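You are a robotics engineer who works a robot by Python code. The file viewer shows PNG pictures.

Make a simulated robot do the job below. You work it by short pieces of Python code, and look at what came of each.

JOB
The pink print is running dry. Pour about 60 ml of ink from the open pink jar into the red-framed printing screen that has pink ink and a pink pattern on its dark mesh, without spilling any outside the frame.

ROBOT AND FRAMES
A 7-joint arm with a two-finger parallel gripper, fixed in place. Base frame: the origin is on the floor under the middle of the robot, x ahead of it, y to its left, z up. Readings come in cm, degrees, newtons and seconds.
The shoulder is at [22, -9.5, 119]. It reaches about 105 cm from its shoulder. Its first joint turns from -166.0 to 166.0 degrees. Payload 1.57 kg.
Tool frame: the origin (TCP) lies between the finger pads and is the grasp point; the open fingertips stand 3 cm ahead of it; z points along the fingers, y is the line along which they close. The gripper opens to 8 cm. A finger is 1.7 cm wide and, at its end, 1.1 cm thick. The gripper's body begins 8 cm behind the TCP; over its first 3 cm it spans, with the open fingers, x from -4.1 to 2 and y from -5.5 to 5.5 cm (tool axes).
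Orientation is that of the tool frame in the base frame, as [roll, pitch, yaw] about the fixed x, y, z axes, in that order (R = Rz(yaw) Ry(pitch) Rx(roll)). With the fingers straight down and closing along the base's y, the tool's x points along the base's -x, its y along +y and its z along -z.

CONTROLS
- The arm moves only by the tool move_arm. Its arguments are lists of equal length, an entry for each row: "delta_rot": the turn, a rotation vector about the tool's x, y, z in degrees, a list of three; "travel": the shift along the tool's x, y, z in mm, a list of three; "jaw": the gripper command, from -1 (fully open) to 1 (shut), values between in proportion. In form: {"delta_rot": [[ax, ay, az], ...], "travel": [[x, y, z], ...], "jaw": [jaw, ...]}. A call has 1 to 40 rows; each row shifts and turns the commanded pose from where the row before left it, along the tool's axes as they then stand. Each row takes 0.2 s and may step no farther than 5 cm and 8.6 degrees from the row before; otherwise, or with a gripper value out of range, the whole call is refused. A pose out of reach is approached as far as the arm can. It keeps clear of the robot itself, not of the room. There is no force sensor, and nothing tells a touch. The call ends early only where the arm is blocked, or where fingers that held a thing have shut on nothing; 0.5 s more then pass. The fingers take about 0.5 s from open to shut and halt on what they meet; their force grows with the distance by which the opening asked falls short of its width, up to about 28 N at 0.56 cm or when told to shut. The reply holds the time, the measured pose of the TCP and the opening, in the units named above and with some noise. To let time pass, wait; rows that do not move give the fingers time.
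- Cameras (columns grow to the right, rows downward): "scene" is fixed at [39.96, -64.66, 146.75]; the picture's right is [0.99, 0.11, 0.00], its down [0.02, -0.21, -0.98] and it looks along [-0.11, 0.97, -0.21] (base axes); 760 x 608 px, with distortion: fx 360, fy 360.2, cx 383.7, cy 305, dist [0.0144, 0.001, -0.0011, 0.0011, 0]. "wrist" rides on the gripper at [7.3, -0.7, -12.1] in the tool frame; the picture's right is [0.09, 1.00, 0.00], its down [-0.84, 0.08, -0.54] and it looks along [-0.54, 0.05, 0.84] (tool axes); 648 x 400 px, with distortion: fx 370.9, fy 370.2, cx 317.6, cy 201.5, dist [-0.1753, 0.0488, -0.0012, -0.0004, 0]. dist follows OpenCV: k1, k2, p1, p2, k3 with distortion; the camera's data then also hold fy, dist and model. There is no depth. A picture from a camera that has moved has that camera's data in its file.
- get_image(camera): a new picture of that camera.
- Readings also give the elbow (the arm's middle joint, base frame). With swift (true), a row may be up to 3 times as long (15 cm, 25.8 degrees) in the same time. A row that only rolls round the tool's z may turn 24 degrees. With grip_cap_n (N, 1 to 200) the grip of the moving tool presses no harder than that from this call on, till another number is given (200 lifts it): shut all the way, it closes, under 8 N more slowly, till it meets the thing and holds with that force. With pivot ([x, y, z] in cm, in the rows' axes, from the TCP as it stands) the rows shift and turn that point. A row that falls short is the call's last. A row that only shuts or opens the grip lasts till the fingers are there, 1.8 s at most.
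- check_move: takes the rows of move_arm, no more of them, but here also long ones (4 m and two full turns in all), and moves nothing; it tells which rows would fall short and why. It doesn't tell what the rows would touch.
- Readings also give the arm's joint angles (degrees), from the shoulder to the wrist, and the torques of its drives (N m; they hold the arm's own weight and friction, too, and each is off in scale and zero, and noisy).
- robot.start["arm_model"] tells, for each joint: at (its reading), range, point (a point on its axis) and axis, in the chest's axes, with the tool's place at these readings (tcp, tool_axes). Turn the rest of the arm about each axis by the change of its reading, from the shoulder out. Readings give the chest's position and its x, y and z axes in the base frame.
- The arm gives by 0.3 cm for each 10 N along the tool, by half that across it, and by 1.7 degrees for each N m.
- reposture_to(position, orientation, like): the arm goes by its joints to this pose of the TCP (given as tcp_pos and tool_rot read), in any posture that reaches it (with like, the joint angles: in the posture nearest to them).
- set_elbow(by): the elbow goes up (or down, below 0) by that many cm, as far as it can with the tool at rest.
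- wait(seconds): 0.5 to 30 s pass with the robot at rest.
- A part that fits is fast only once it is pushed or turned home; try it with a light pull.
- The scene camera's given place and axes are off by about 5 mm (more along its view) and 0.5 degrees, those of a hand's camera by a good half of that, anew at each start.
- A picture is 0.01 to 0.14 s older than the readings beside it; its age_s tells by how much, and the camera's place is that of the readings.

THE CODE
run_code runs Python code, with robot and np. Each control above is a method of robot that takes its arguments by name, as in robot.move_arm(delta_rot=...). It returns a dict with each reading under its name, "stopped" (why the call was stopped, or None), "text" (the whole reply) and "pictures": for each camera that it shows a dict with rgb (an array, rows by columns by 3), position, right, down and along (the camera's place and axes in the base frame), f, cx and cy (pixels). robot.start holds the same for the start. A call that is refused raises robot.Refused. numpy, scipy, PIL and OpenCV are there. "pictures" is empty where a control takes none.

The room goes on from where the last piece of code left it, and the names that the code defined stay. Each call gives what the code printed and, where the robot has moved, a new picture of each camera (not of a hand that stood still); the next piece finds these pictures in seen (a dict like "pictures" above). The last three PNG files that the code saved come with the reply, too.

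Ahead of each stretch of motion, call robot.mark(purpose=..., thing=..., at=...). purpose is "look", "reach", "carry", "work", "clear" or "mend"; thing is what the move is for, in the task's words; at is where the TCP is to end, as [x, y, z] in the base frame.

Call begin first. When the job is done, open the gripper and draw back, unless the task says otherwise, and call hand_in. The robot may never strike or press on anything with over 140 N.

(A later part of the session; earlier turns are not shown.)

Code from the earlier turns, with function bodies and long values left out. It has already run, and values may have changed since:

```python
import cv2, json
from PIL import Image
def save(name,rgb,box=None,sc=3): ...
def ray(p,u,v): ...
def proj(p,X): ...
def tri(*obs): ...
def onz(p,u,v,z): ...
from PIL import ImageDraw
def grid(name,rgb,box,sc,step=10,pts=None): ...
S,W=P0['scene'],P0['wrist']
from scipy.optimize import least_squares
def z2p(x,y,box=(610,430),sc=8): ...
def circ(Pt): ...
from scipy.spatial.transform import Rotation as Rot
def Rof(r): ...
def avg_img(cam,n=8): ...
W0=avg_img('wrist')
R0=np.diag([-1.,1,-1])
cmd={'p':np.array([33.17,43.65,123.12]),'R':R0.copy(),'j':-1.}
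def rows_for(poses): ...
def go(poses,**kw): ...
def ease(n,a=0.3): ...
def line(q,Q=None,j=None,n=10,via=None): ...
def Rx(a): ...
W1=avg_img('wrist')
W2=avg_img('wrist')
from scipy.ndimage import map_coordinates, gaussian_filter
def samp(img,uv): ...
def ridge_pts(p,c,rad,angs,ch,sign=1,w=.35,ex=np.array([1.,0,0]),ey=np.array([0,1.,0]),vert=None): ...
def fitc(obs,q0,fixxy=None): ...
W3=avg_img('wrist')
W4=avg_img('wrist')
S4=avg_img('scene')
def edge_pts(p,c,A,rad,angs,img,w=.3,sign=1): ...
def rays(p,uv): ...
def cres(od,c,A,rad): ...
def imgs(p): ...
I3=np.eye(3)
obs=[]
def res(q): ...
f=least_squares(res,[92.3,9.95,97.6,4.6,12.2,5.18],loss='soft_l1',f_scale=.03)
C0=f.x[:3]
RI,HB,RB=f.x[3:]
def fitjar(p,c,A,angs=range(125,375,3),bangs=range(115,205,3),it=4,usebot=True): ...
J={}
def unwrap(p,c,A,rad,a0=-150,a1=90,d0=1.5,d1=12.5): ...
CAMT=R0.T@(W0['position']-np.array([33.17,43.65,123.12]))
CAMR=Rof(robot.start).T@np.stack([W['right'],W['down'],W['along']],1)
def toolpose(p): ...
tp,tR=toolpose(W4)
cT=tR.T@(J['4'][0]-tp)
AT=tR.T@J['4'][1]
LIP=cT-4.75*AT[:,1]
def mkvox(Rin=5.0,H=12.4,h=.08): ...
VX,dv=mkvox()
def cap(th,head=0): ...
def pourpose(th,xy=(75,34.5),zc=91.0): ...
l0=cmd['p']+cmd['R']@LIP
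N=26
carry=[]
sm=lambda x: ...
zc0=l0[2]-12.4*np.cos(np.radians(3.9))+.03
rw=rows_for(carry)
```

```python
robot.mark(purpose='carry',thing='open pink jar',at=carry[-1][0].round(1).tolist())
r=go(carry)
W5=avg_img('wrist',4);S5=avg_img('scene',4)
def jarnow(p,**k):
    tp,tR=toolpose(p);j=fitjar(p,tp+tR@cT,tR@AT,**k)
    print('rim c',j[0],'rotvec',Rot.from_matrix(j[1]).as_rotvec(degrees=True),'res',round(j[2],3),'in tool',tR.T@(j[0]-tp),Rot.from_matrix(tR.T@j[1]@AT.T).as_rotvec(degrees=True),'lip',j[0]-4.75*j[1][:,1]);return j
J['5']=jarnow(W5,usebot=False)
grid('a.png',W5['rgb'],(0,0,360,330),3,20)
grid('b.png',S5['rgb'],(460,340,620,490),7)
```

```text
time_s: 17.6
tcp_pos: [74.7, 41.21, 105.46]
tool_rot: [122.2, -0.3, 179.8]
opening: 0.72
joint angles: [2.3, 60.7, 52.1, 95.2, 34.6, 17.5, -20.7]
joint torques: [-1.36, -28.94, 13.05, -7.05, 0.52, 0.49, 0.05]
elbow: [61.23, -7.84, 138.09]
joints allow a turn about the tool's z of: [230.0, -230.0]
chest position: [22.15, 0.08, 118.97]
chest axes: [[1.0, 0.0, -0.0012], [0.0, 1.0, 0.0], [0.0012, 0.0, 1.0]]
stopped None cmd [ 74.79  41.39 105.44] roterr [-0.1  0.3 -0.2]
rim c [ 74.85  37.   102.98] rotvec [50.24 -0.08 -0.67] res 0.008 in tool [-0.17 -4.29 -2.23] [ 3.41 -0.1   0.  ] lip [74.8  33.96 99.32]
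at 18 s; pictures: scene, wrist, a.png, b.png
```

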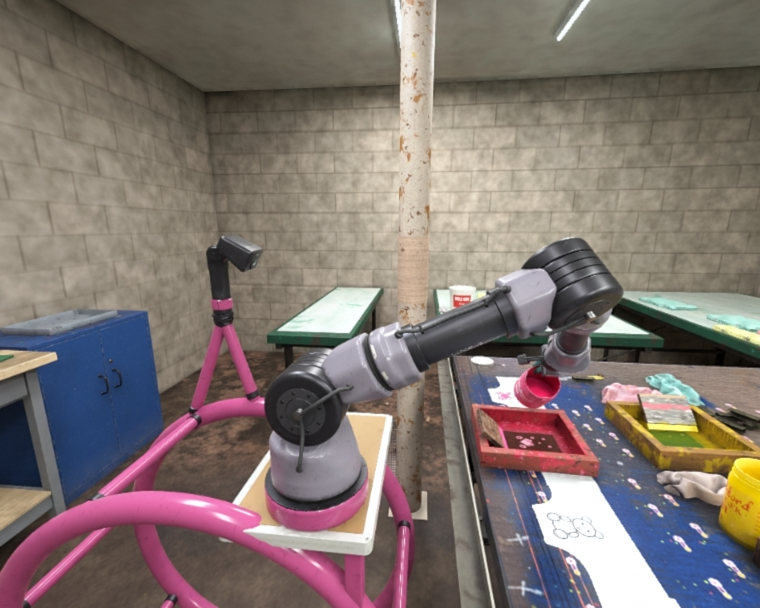

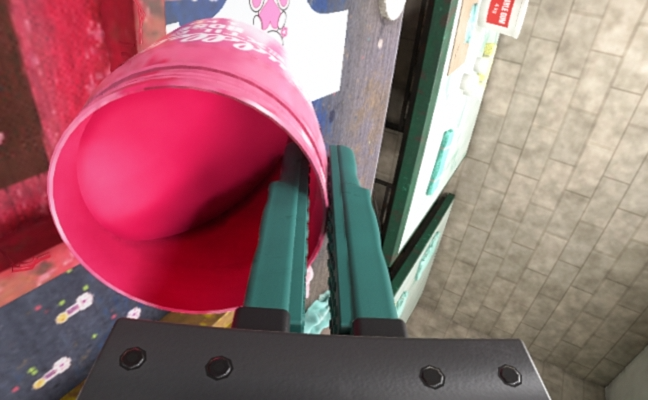

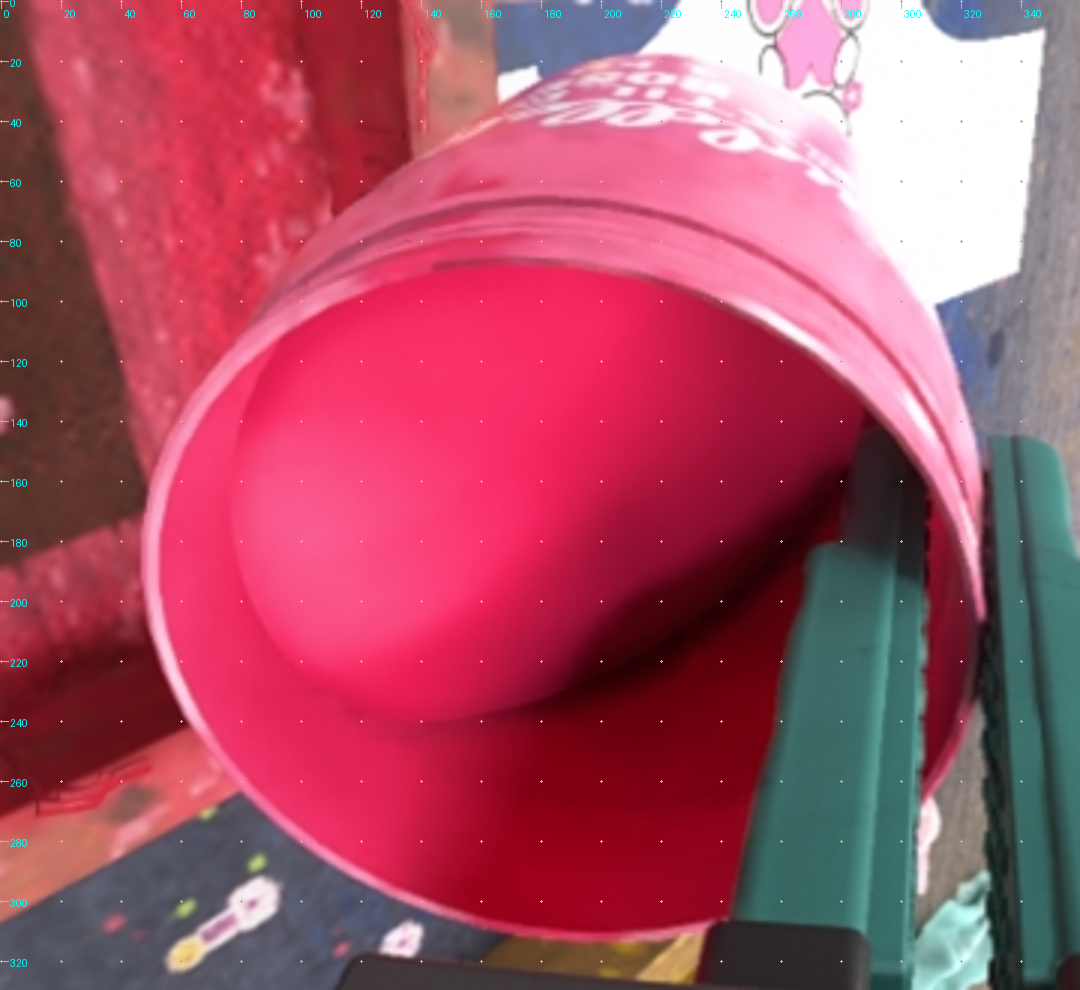

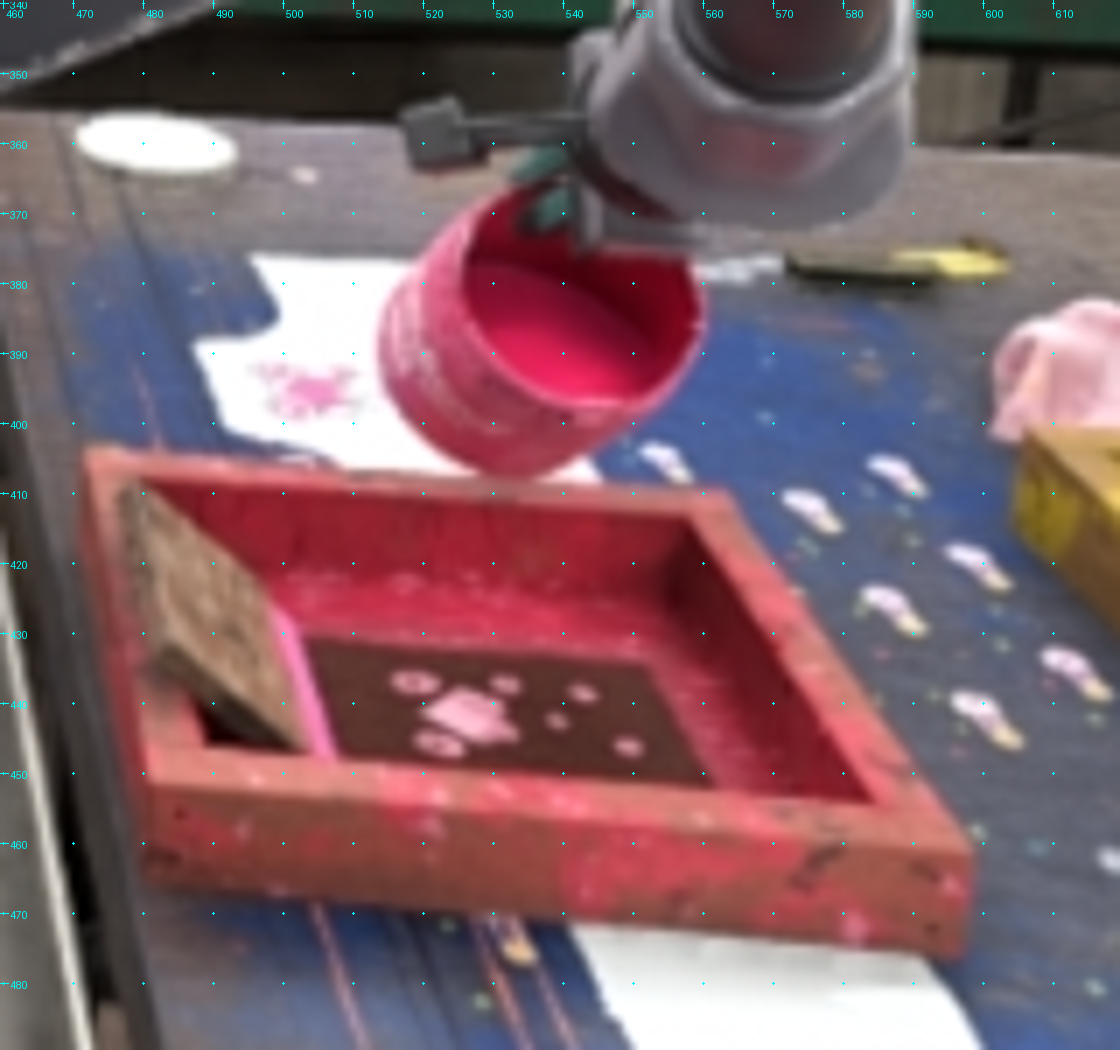

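```python
W6=avg_img('wrist',4);J['6']=jarnow(W6,usebot=False)
def enh(im):
    f=im.astype(float);g=np.log(f[...,0]+10)+.5*np.log(f[...,2]+10);g=gaussian_filter(g,2)-gaussian_filter(g,14)
    return np.repeat(np.clip(128+g*900,0,255).astype(np.uint8)[...,None],3,2)
u5=unwrap(W5,*J['5'][:2],5.0,d0=.5);u6=unwrap(W6,*J['6'][:2],5.0,d0=.5)
Image.fromarray(np.vstack([u5,u6])).save('a.png')
grid('b.png',W6['rgb'],(0,0,360,330),3,20)
def wallpts(p,j,uv,rad=5.0):
    o,d=rays(p,uv);o=j[1].T@(o-j[0]);d=d@j[1]
    a=(d[:,:2]**2).sum(1);b=d[:,:2]@o[:2];c=o[:2]@o[:2]-rad**2;t=(-b+np.sqrt(b*b-a*c))/a
    return o+d*t[:,None]
e5=[z2p(*a,(0,0),3) for a in [(262,365),(236,440),(234,520),(255,600),(300,668),(370,712),(440,721),(520,709),(600,682),(680,637),(760,570),(820,510)]]
L=wallpts(W5,J['5'],e5);print(np.c_[L,L@J['5'][1].T+J['5'][0]])
```

```text
rim c [ 74.85  37.   102.98] rotvec [50.22 -0.1  -0.68] res 0.009 in tool [-0.17 -4.29 -2.23] [ 3.43 -0.12  0.  ] lip [74.8  33.96 99.32]
[[ -2.    -4.58  -3.86  72.83  37.06  96.99]
 [ -1.2   -4.85  -3.24  73.62  36.4   97.18]
 [ -0.17  -5.    -2.94  74.65  36.07  97.25]
 [  0.98  -4.9   -2.76  75.8   35.97  97.44]
 [  2.13  -4.53  -2.76  76.95  36.21  97.72]
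 [  3.21  -3.83  -3.15  78.04  36.94  98.01]
 [  3.95  -3.06  -3.88  78.8   37.98  98.13]
 [  4.56  -2.05  -4.97  79.42  39.46  98.2 ]
 [  4.92  -0.89  -6.24  79.8   41.18  98.28]
 [  4.98   0.45  -7.8   79.88  43.23  98.32]
 [  4.6    1.97  -9.72  79.52  45.68  98.26]
 [  3.82   3.23 -10.97  78.77  47.45  98.43]]
at 18 s; pictures: a.png, b.png
```

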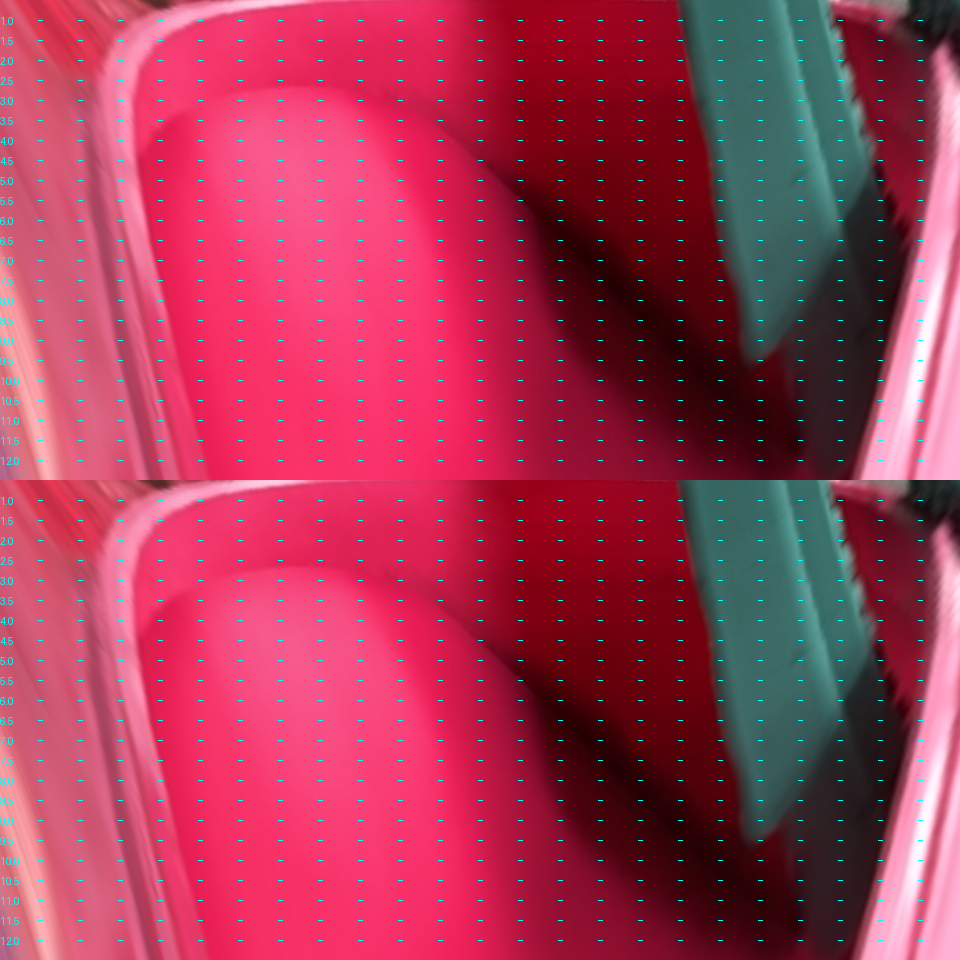

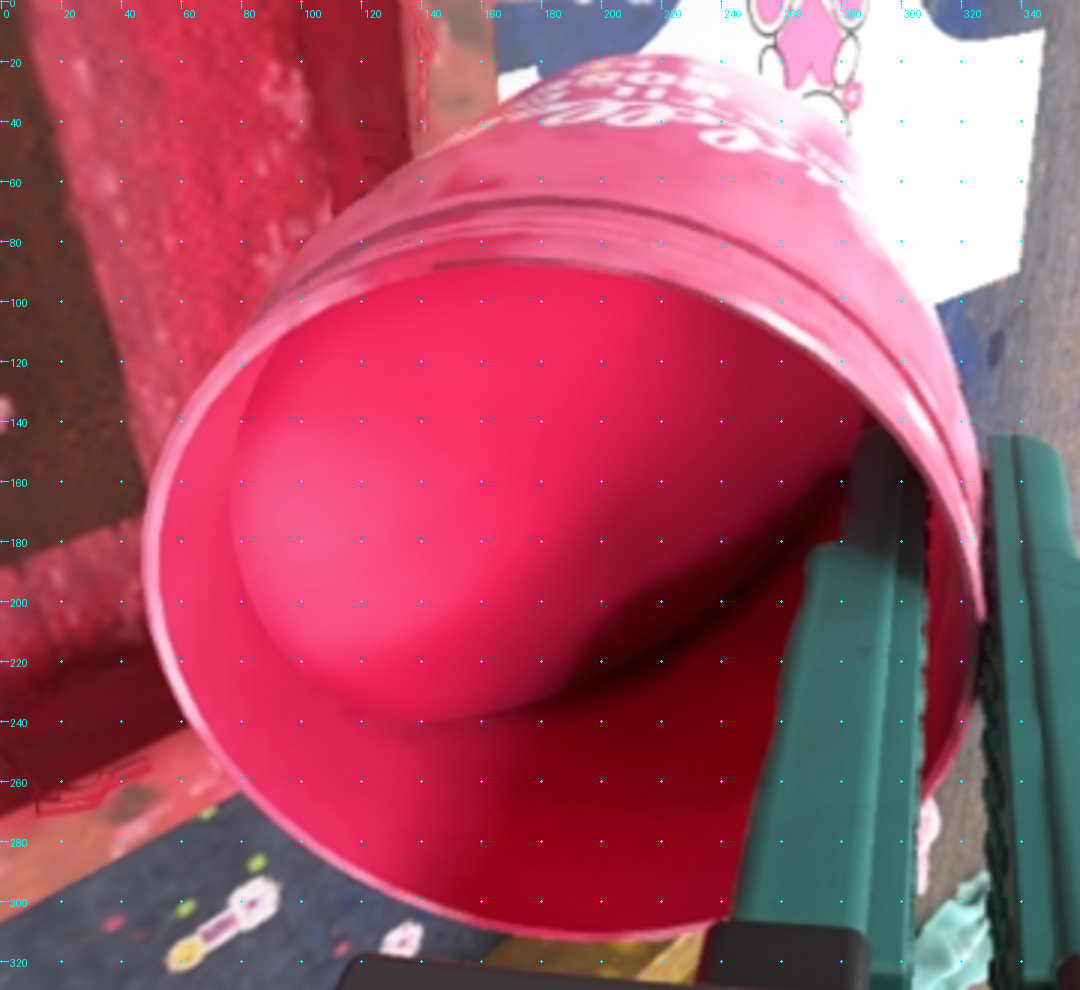

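```python
import time
def update_grip(p,j):
    global cT,AT,LIP,OFF
    tp,tR=toolpose(p);cT=tR.T@(j[0]-tp);AT=tR.T@j[1];LIP=cT-4.75*AT[:,1];OFF=-Rot.from_matrix(R0@AT).as_rotvec(degrees=True)[0]
update_grip(W6,J['6']);print(OFF,LIP)
def pourpose(th,xy=(75,34.3),zc=91.0):
    Q=Rx(th+OFF)@R0;t=np.radians(min(th,90))
    return np.array([*xy,zc+12.4*np.cos(t)+.45*np.sin(t)])-Q@LIP,Q,1.0
def curth(): return Rot.from_matrix(cmd['R']@R0.T).as_rotvec(degrees=True)[0]-OFF
def tilt(th,n):
    t0=curth();e=cmd['p']-pourpose(t0)[0]
    return [(pourpose(t0+(th-t0)*s)[0]+e*(1-s),pourpose(t0+(th-t0)*s)[1],1.) for s in ease(n)]
def snap(c): return robot.get_image(camera=c)['pictures'][c]
robot.mark(purpose='work',thing='pour ink into the red-framed screen',at=pourpose(63.5)[0].round(1).tolist())
r=go(tilt(63.5,10))
seq=[]
for i in range(3): seq.append((snap('wrist'),snap('scene')))
def show(seq,name='c.png'):
    a=np.hstack([w['rgb'][40:330,0:330] for w,s in seq]);b=np.hstack([cv2.resize(s['rgb'][360:470,485:595],None,fx=3,fy=3,interpolation=cv2.INTER_CUBIC) for w,s in seq])
    Image.fromarray(np.vstack([a,b])).save(name)
show(seq)
W7=seq[-1][0];J['7']=jarnow(W7,usebot=False)
grid('a.png',W7['rgb'],(0,0,360,330),3,20)
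```

```text
7.592685746324085 [-0.15 -9.   -2.86]
time_s: 20.0
tcp_pos: [74.76, 39.84, 104.58]
tool_rot: [108.8, -0.2, 179.8]
opening: 0.72
joint angles: [13.5, 77.6, 67.4, 98.2, 33.1, 11.9, -32.5]
joint torques: [-0.91, -28.88, 17.23, -3.09, 0.38, 0.92, 0.12]
elbow: [64.81, -15.8, 126.64]
joints allow a turn about the tool's z of: [240.0, -230.0]
chest position: [22.15, 0.06, 118.97]
chest axes: [[1.0, 0.0, -0.0013], [0.0, 1.0, 0.0002], [0.0013, -0.0002, 1.0]]
stopped None cmd [ 74.85  39.92 104.52] roterr [ 0.11  0.2  -0.2 ]
rim c [ 74.97  36.16 101.3 ] rotvec [63.58  0.59 -0.16] res 0.017 in tool [-0.16 -4.28 -2.31] [0.01 0.91 0.12] lip [74.93 34.04 97.05]
at 21 s; pictures: scene, wrist, c.png, a.png
```

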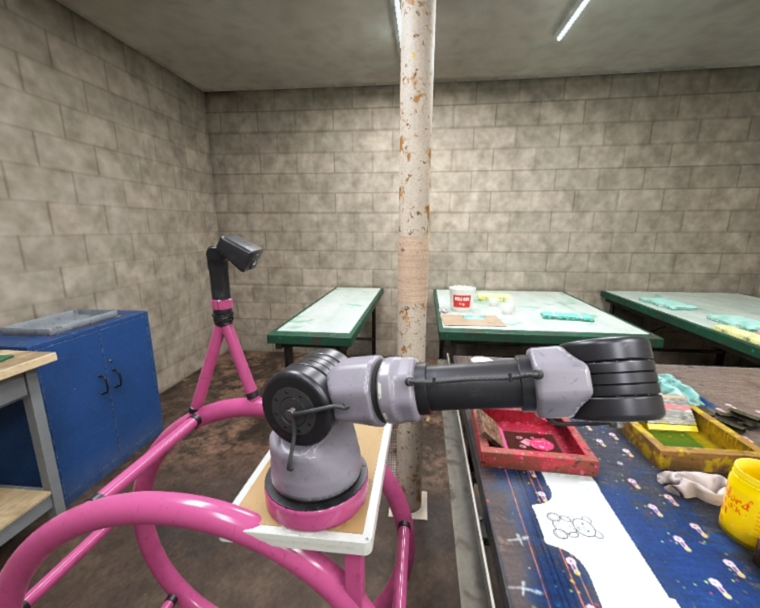

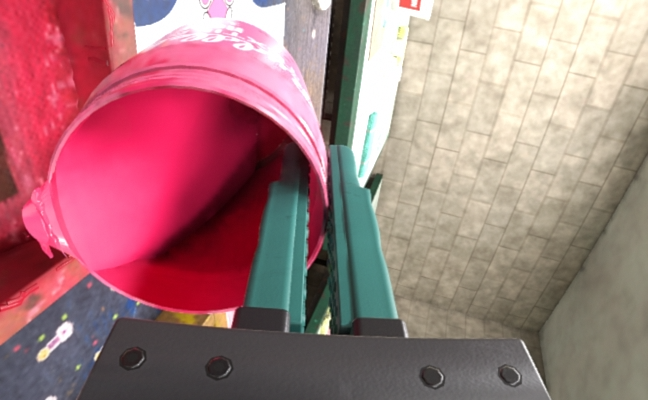

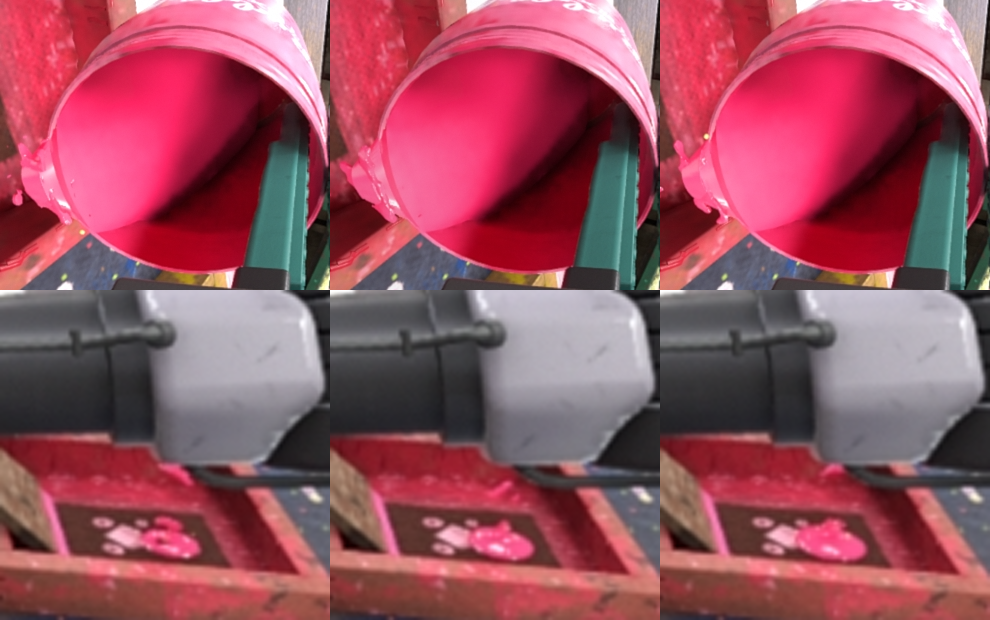

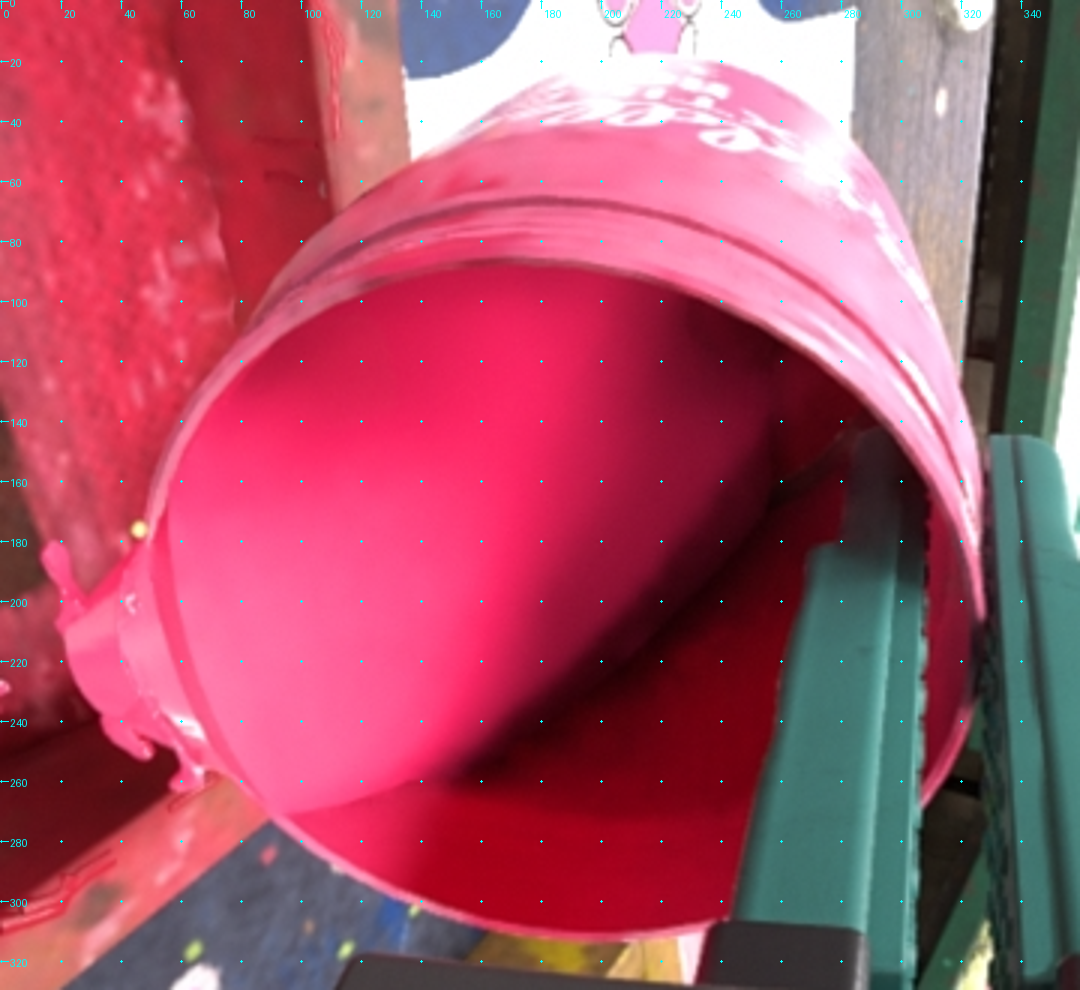

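```python
W7b,S7b=seen['wrist'],seen['scene']
W8,S8=snap('wrist'),snap('scene')
e7=[z2p(*a,(0,0),3) for a in [(282,810),(350,795),(420,782),(470,765),(550,705),(630,655),(700,590),(768,515)]]
L=np.r_[wallpts(W7,J['7'],e7[:3],4.55),wallpts(W7,J['7'],e7[3:])];print(np.c_[L,L@J['7'][1].T+J['7'][0]])
print('inner lip',J['7'][0]-4.55*J['7'][1][:,1])
grid('a.png',W8['rgb'],(0,0,360,330),3,20)
grid('b.png',S8['rgb'],(500,410,580,465),12)
```

```text
[[  2.36  -3.89  -0.11  77.3   34.53  97.75]
 [  2.98  -3.44  -1.05  77.91  35.58  97.73]
 [  3.57  -2.82  -1.97  78.5   36.68  97.87]
 [  4.34  -2.48  -3.2   79.27  37.93  97.62]
 [  4.74  -1.59  -5.2   79.66  40.12  97.52]
 [  4.98  -0.42  -7.01  79.9   42.26  97.76]
 [  4.94   0.76  -9.21  79.85  44.76  97.83]
 [  4.53   2.11 -11.66  79.43  47.56  97.96]]
inner lip [74.93 34.13 97.23]
at 25 s; pictures: a.png, b.png
```

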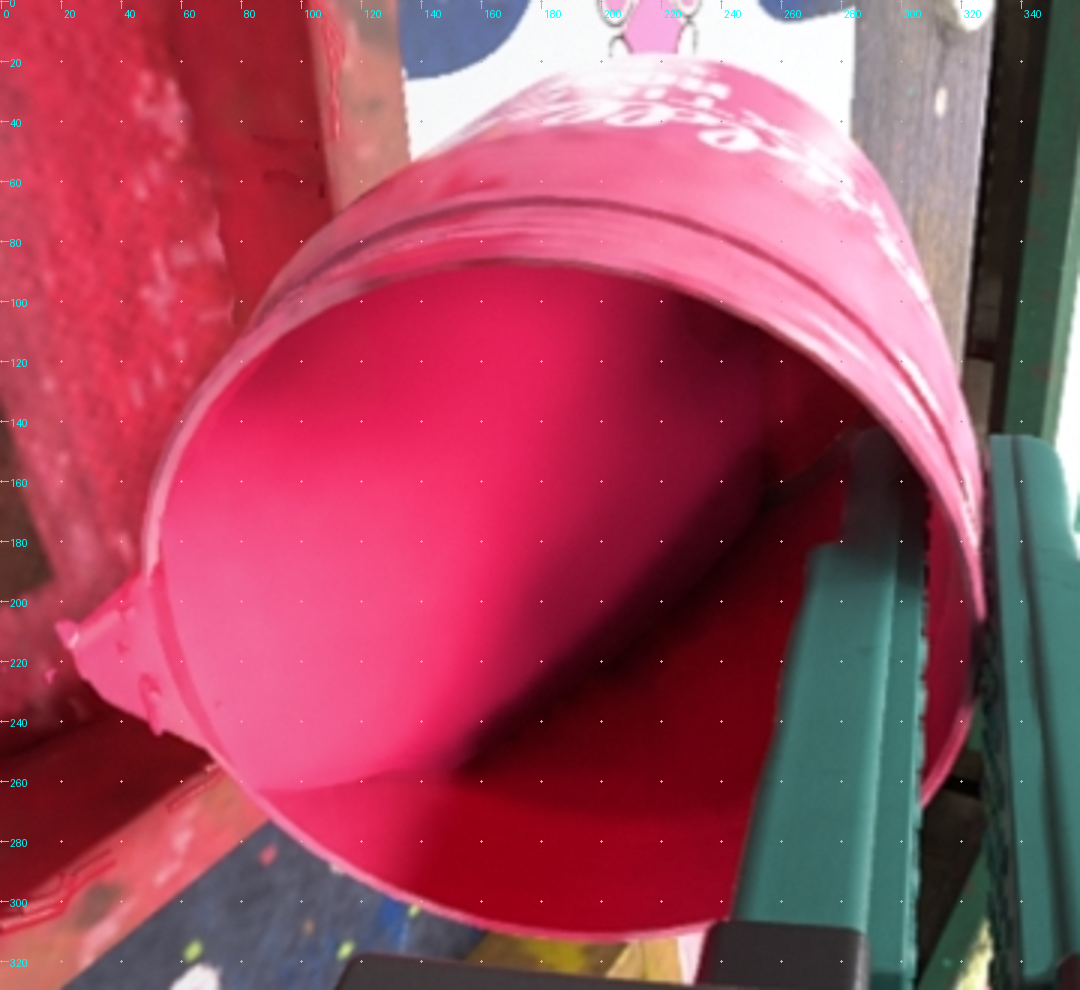

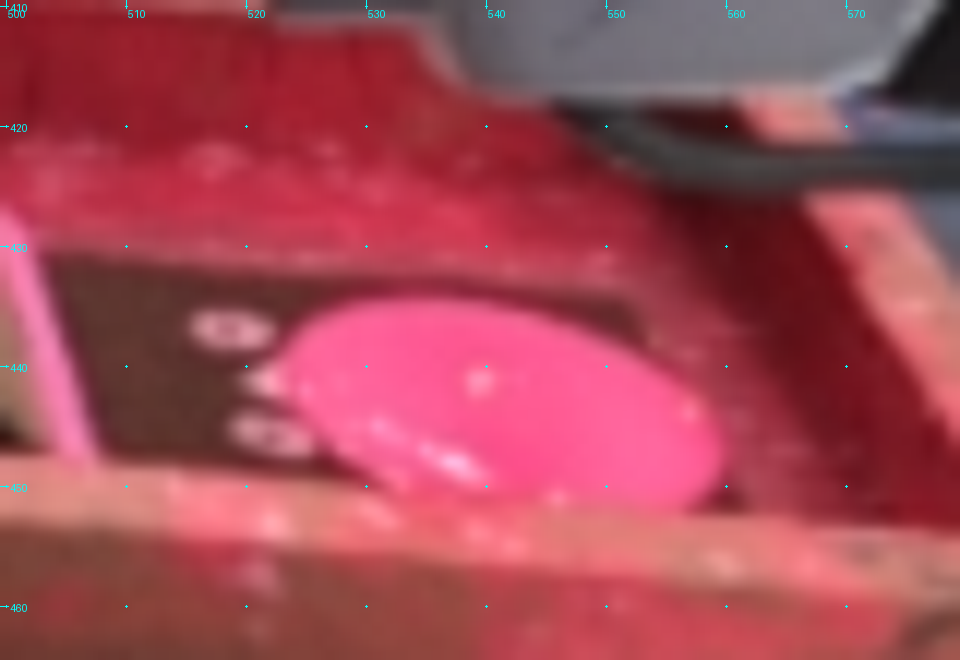

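```python
def level(p,j,rad=4.55,ds=np.arange(.35,1.3,.1)):
    img=gaussian_filter(p['rgb'][...,1].astype(float)+p['rgb'][...,2],1.0);out=[];uvs=[]
    a=np.radians(np.arange(-85,-35,.1))
    for d in ds:
        Lc=np.c_[rad*np.cos(a),rad*np.sin(a),-d+0*a];uv=proj(p,j[0]+Lc@j[1].T)
        g=-np.gradient(map_coordinates(img,[uv[:,1],uv[:,0]],order=3,prefilter=False));i=g.argmax();out.append(Lc[i]);uvs.append(uv[i])
    Lc=np.array(out);h=(Lc+[0,rad,0])@j[1][2]
    return h,np.array(uvs)
def jfix(p):
    tp,tR=toolpose(p);return tp+tR@cT,tR@AT
def puddle(s):
    d=np.abs(cv2.GaussianBlur(s['rgb'].astype(float),(0,0),.6)-cv2.GaussianBlur(S5['rgb'].astype(float),(0,0),.6))
    f=s['rgb'].astype(int);m=(f[...,0]>190)&(f[...,2]>105)&(d.sum(2)>60);m[:422]=0;m[449:]=0;m[:,:508]=0;m[:,575:]=0
    v,u=np.nonzero(m);o,dd=rays(s,np.c_[u,v]);X=o+dd*((85.8-o[2])/dd[:,2])[:,None]
    return np.percentile(X[:,0],[.5,99.5]),np.percentile(X[:,1],99.5)
log=[(20.2,*seq[0]),(20.6,*seq[1]),(21,*seq[2]),(21.4,W7b,S7b),(25,W8,S8)]
t=robot.wait(seconds=.5)['time_s'];log.append((t,snap('wrist'),snap('scene')))
for t,w,s_ in log:
    j=jfix(w);h,uv=level(w,j);print(t,round(np.degrees(np.arccos(j[1][2,2])),2),h,round(np.median(h),3),puddle(s_))
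grid('a.png',w['rgb'],(0,140,280,320),4,20,uv)
grid('b.png',s_['rgb'],(500,410,580,465),12)
```

```text
20.2 63.6 [ 0.62  0.62  0.62 -0.25 -0.29  0.62  0.62  0.62  0.62  0.61] 0.621 (array([72.6 , 80.56]), np.float64(46.48458558574823))
20.6 63.59 [0.6  0.6  0.59 0.6  0.61 0.6  0.6  0.6  0.59 0.58] 0.597 (array([72.37, 79.07]), np.float64(45.10157914417627))
21 63.58 [0.58 0.58 0.57 0.58 0.58 0.59 0.58 0.58 0.57 0.57] 0.58 (array([72.07, 77.97]), np.float64(37.474209925692165))
21.4 63.58 [0.56 0.56 0.56 0.55 0.57 0.57 0.57 0.56 0.56 0.55] 0.56 (array([71.93, 78.2 ]), np.float64(40.147855120440965))
25 63.6 [0.38 0.38 0.39 0.39 0.38 0.38 0.39 0.38 0.38 0.39] 0.384 (array([70.19, 79.79]), np.float64(38.4073636091376))
28.9 63.6 [0.32 0.32 0.34 0.35 0.33 0.32 0.32 0.32 0.32 0.33] 0.324 (array([69.77, 80.18]), np.float64(38.854382538273626))
at 29 s; pictures: scene, wrist, a.png, b.png
```

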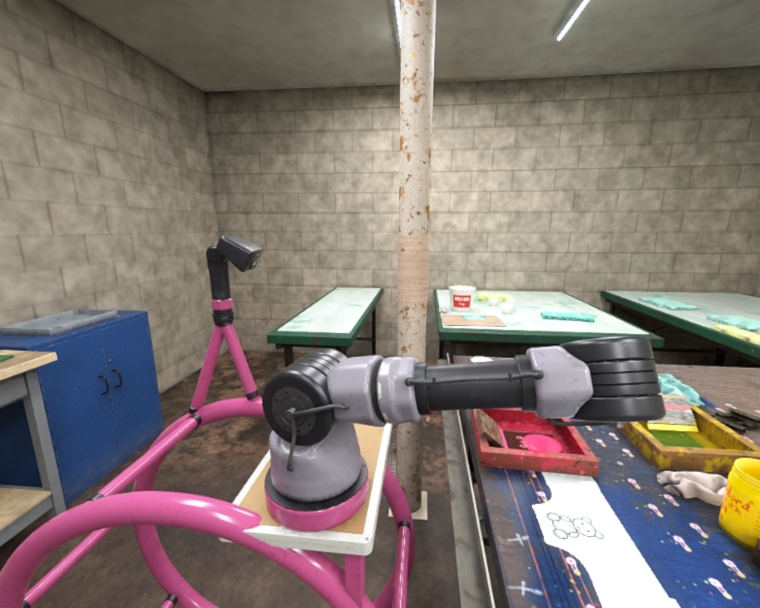

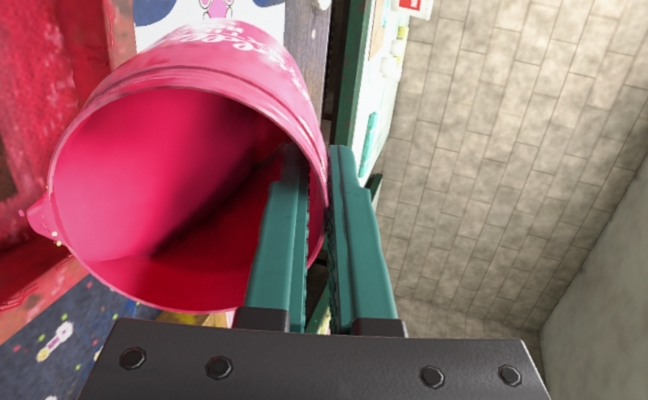

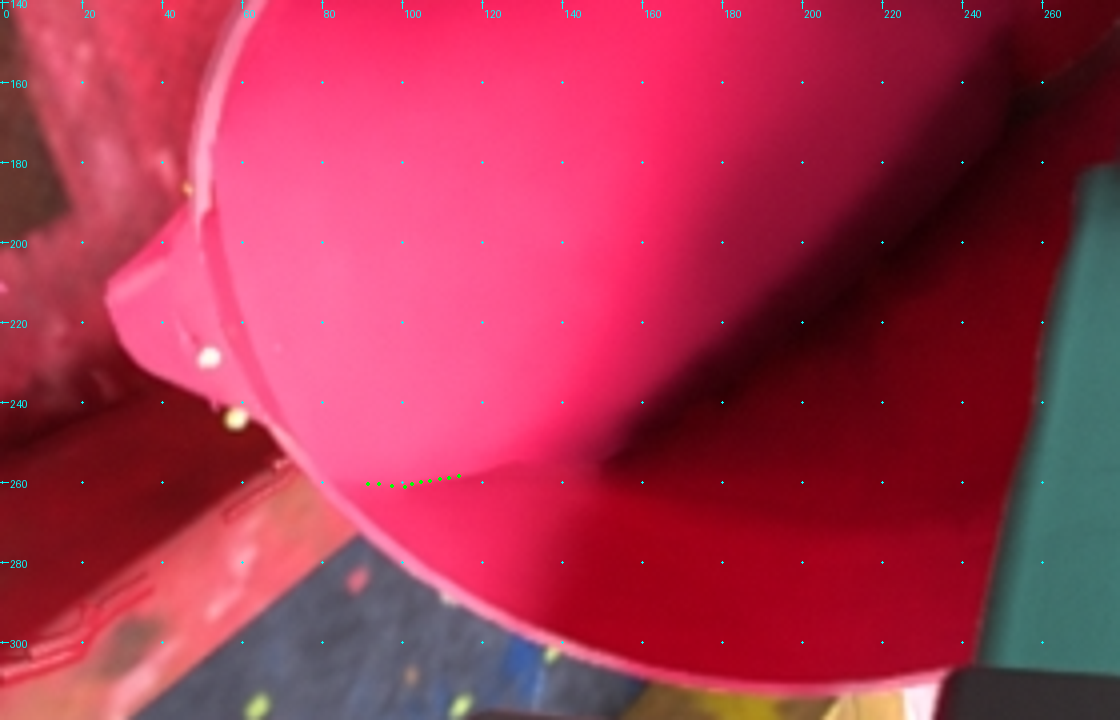

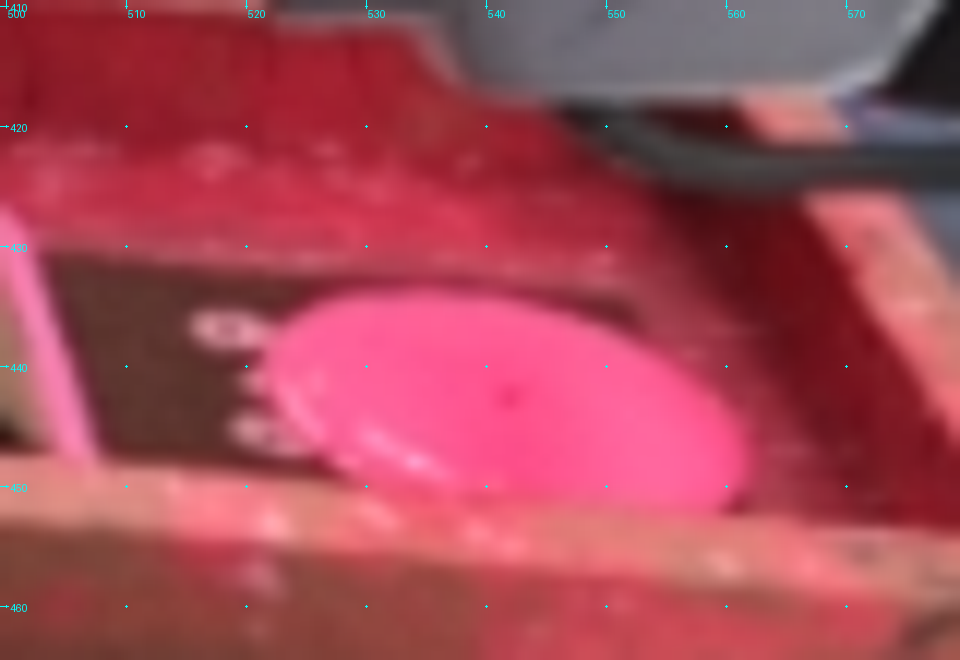

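```python
def vol(w):
    j=jfix(w);h=np.median(level(w,j)[0]);th=np.degrees(np.arccos(j[1][2,2]))
    return 43.5+(0.324-h)*121+(th-63.6)*16.1,h,th
w,s_=snap('wrist'),snap('scene');print('before',vol(w),puddle(s_))
robot.mark(purpose='work',thing='pour ink into the red-framed screen',at=pourpose(64.6)[0].round(1).tolist())
r=go(tilt(64.6,2))
vs=[]
for i in range(30):
    w,s_=snap('wrist'),snap('scene');v=vol(w);vs.append(v[0]);log.append((None,w,s_));pd=puddle(s_)[0];print(i,np.round(v,3),round(pd[1]-pd[0],2))
    if np.mean(vs[-2:])>=58.3: break
    t=robot.wait(seconds=.5)['time_s']
robot.mark(purpose='work',thing='tilt the pink jar back to end the pour',at=pourpose(48)[0].round(1).tolist())
r=go(tilt(48,6))
robot.wait(seconds=1.5)
W9,S9=avg_img('wrist',4),avg_img('scene',4);print(puddle(S9))
J['9']=jarnow(W9,usebot=False)
grid('a.png',W9['rgb'],(0,0,360,330),3,20)
grid('b.png',S9['rgb'],(460,340,620,490),7)
```

```text
before (np.float64(45.12855791664756), np.float64(0.31017319065029375), np.float64(63.59723689349895)) (array([69.68, 80.28]), np.float64(38.92122826265609))
time_s: 34.0
tcp_pos: [74.69, 39.62, 104.5]
tool_rot: [107.9, -0.1, 179.8]
opening: 0.72
joint angles: [14.2, 78.9, 68.3, 98.4, 32.8, 11.7, -33.3]
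joint torques: [-1.23, -27.86, 17.1, -2.35, 0.34, 1.04, 0.04]
elbow: [64.58, -16.02, 125.85]
joints allow a turn about the tool's z of: [250.0, -220.0]
chest position: [22.15, 0.06, 118.97]
chest axes: [[1.0, 0.0, -0.0013], [0.0, 1.0, 0.0002], [0.0013, -0.0002, 1.0]]
stopped None cmd [ 74.85  39.78 104.42] roterr [-0.09  0.1  -0.2 ]
0 [59.19  0.33 64.62] 17.51
time_s: 36.0
tcp_pos: [74.64, 41.7, 105.44]
tool_rot: [124.2, -0.1, 179.8]
opening: 0.73
joint angles: [0.0, 58.8, 49.4, 94.5, 34.2, 18.5, -18.7]
joint torques: [-1.09, -29.08, 12.7, -6.13, 0.62, 0.36, -0.01]
elbow: [60.58, -6.47, 139.25]
joints allow a turn about the tool's z of: [220.0, -230.0]
chest position: [22.15, 0.09, 118.97]
chest axes: [[1.0, 0.0, -0.0012], [0.0, 1.0, -0.0001], [0.0012, 0.0001, 1.0]]
stopped None cmd [ 74.85  41.75 105.44] roterr [ 0.21  0.1  -0.2 ]
(array([69.77, 80.28]), np.float64(38.853507901526456))
rim c [ 74.98  37.23 103.09] rotvec [48.33  0.13 -0.52] res 0.006 in tool [-0.17 -4.27 -2.27] [0.01 0.33 0.04] lip [74.94 34.07 99.55]
at 37 s; pictures: scene, wrist, a.png, b.png
```

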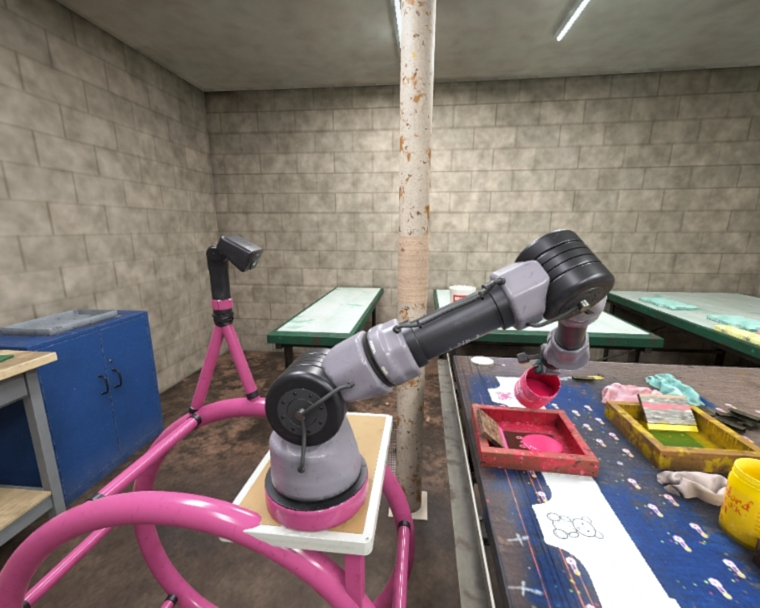

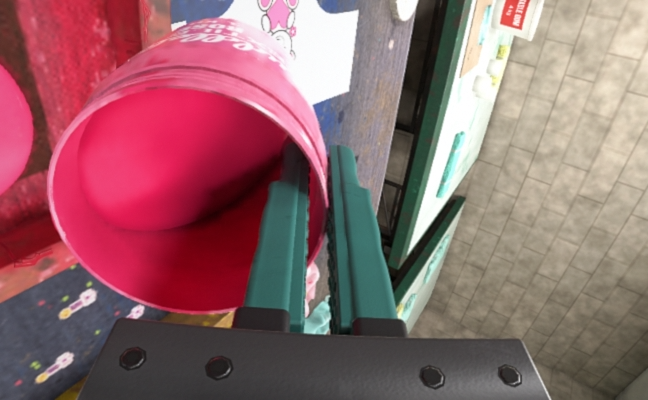

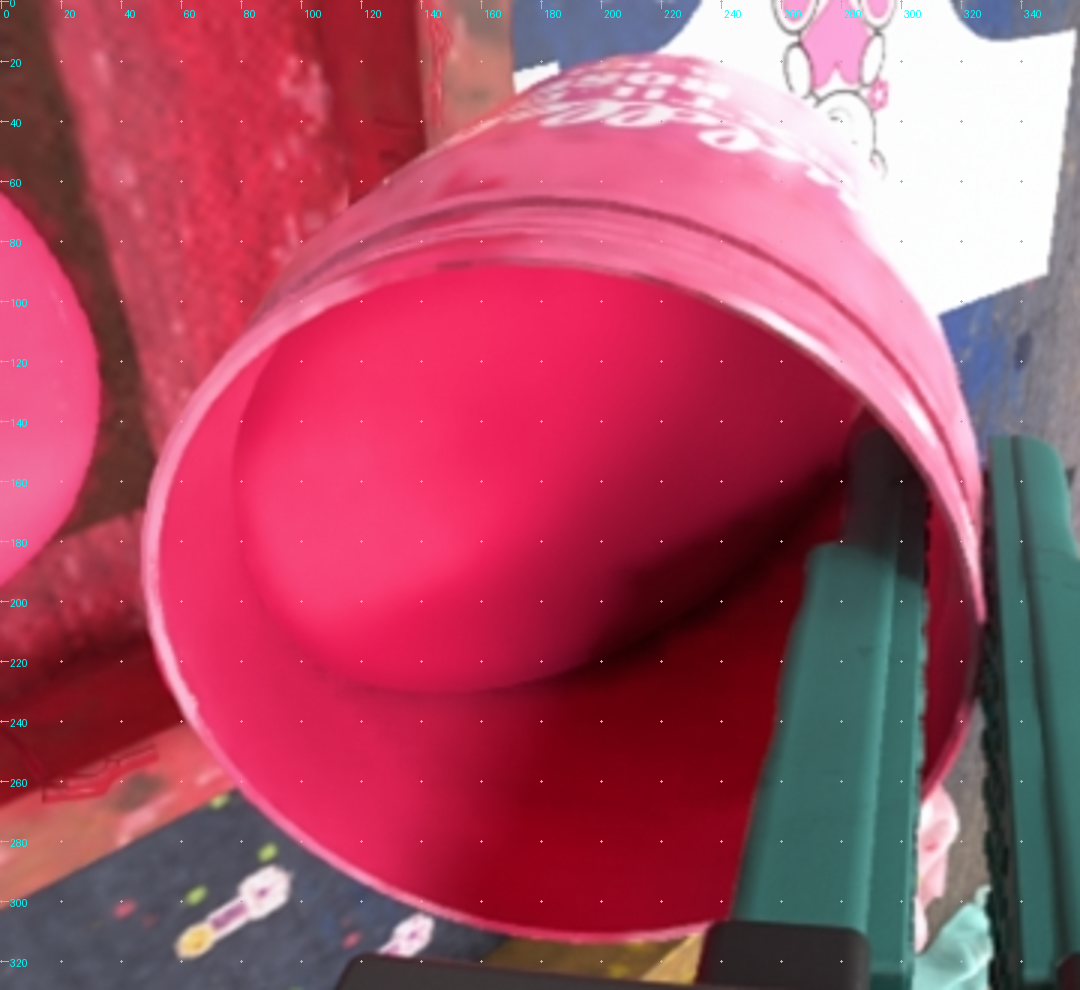

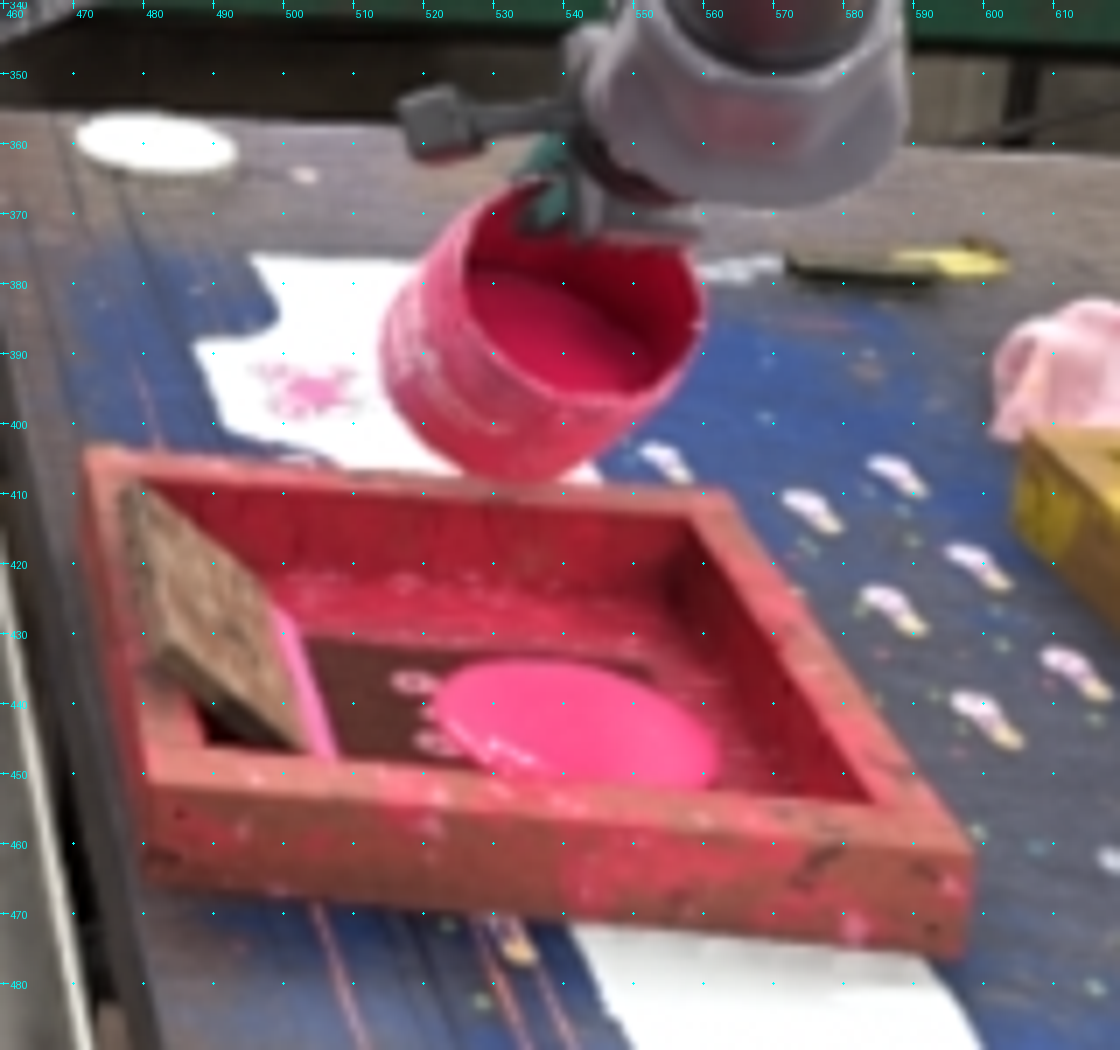

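```python
def logim(p,box=(40,80,320,300),sc=2):
    f=gaussian_filter(p['rgb'][...,0].astype(float),.8);b=gaussian_filter(p['rgb'][...,2].astype(float),.8)
    g=np.log(f+8);g=g-gaussian_filter(g,6);a=np.clip(128+g*900,0,255)
    c=np.clip((b+1)/(f+5)*500,0,255)
    o=np.hstack([x[box[1]:box[3],box[0]:box[2]] for x in (a,c)]).astype(np.uint8)
    return cv2.resize(o,None,fx=sc,fy=sc,interpolation=cv2.INTER_CUBIC)
W9=avg_img('wrist',10);S9=avg_img('scene',10)
Image.fromarray(np.vstack([logim(p) for p in (W4,W6,W9)])).save('a.png')
Image.fromarray(np.vstack([logim(log[i][1]) for i in (0,3,4)])).save('b.png')
Image.fromarray(np.vstack([logim(log[i][1]) for i in (5,6)])).save('c.png')
```

```text
at 37 s; pictures: a.png, b.png, c.png
```

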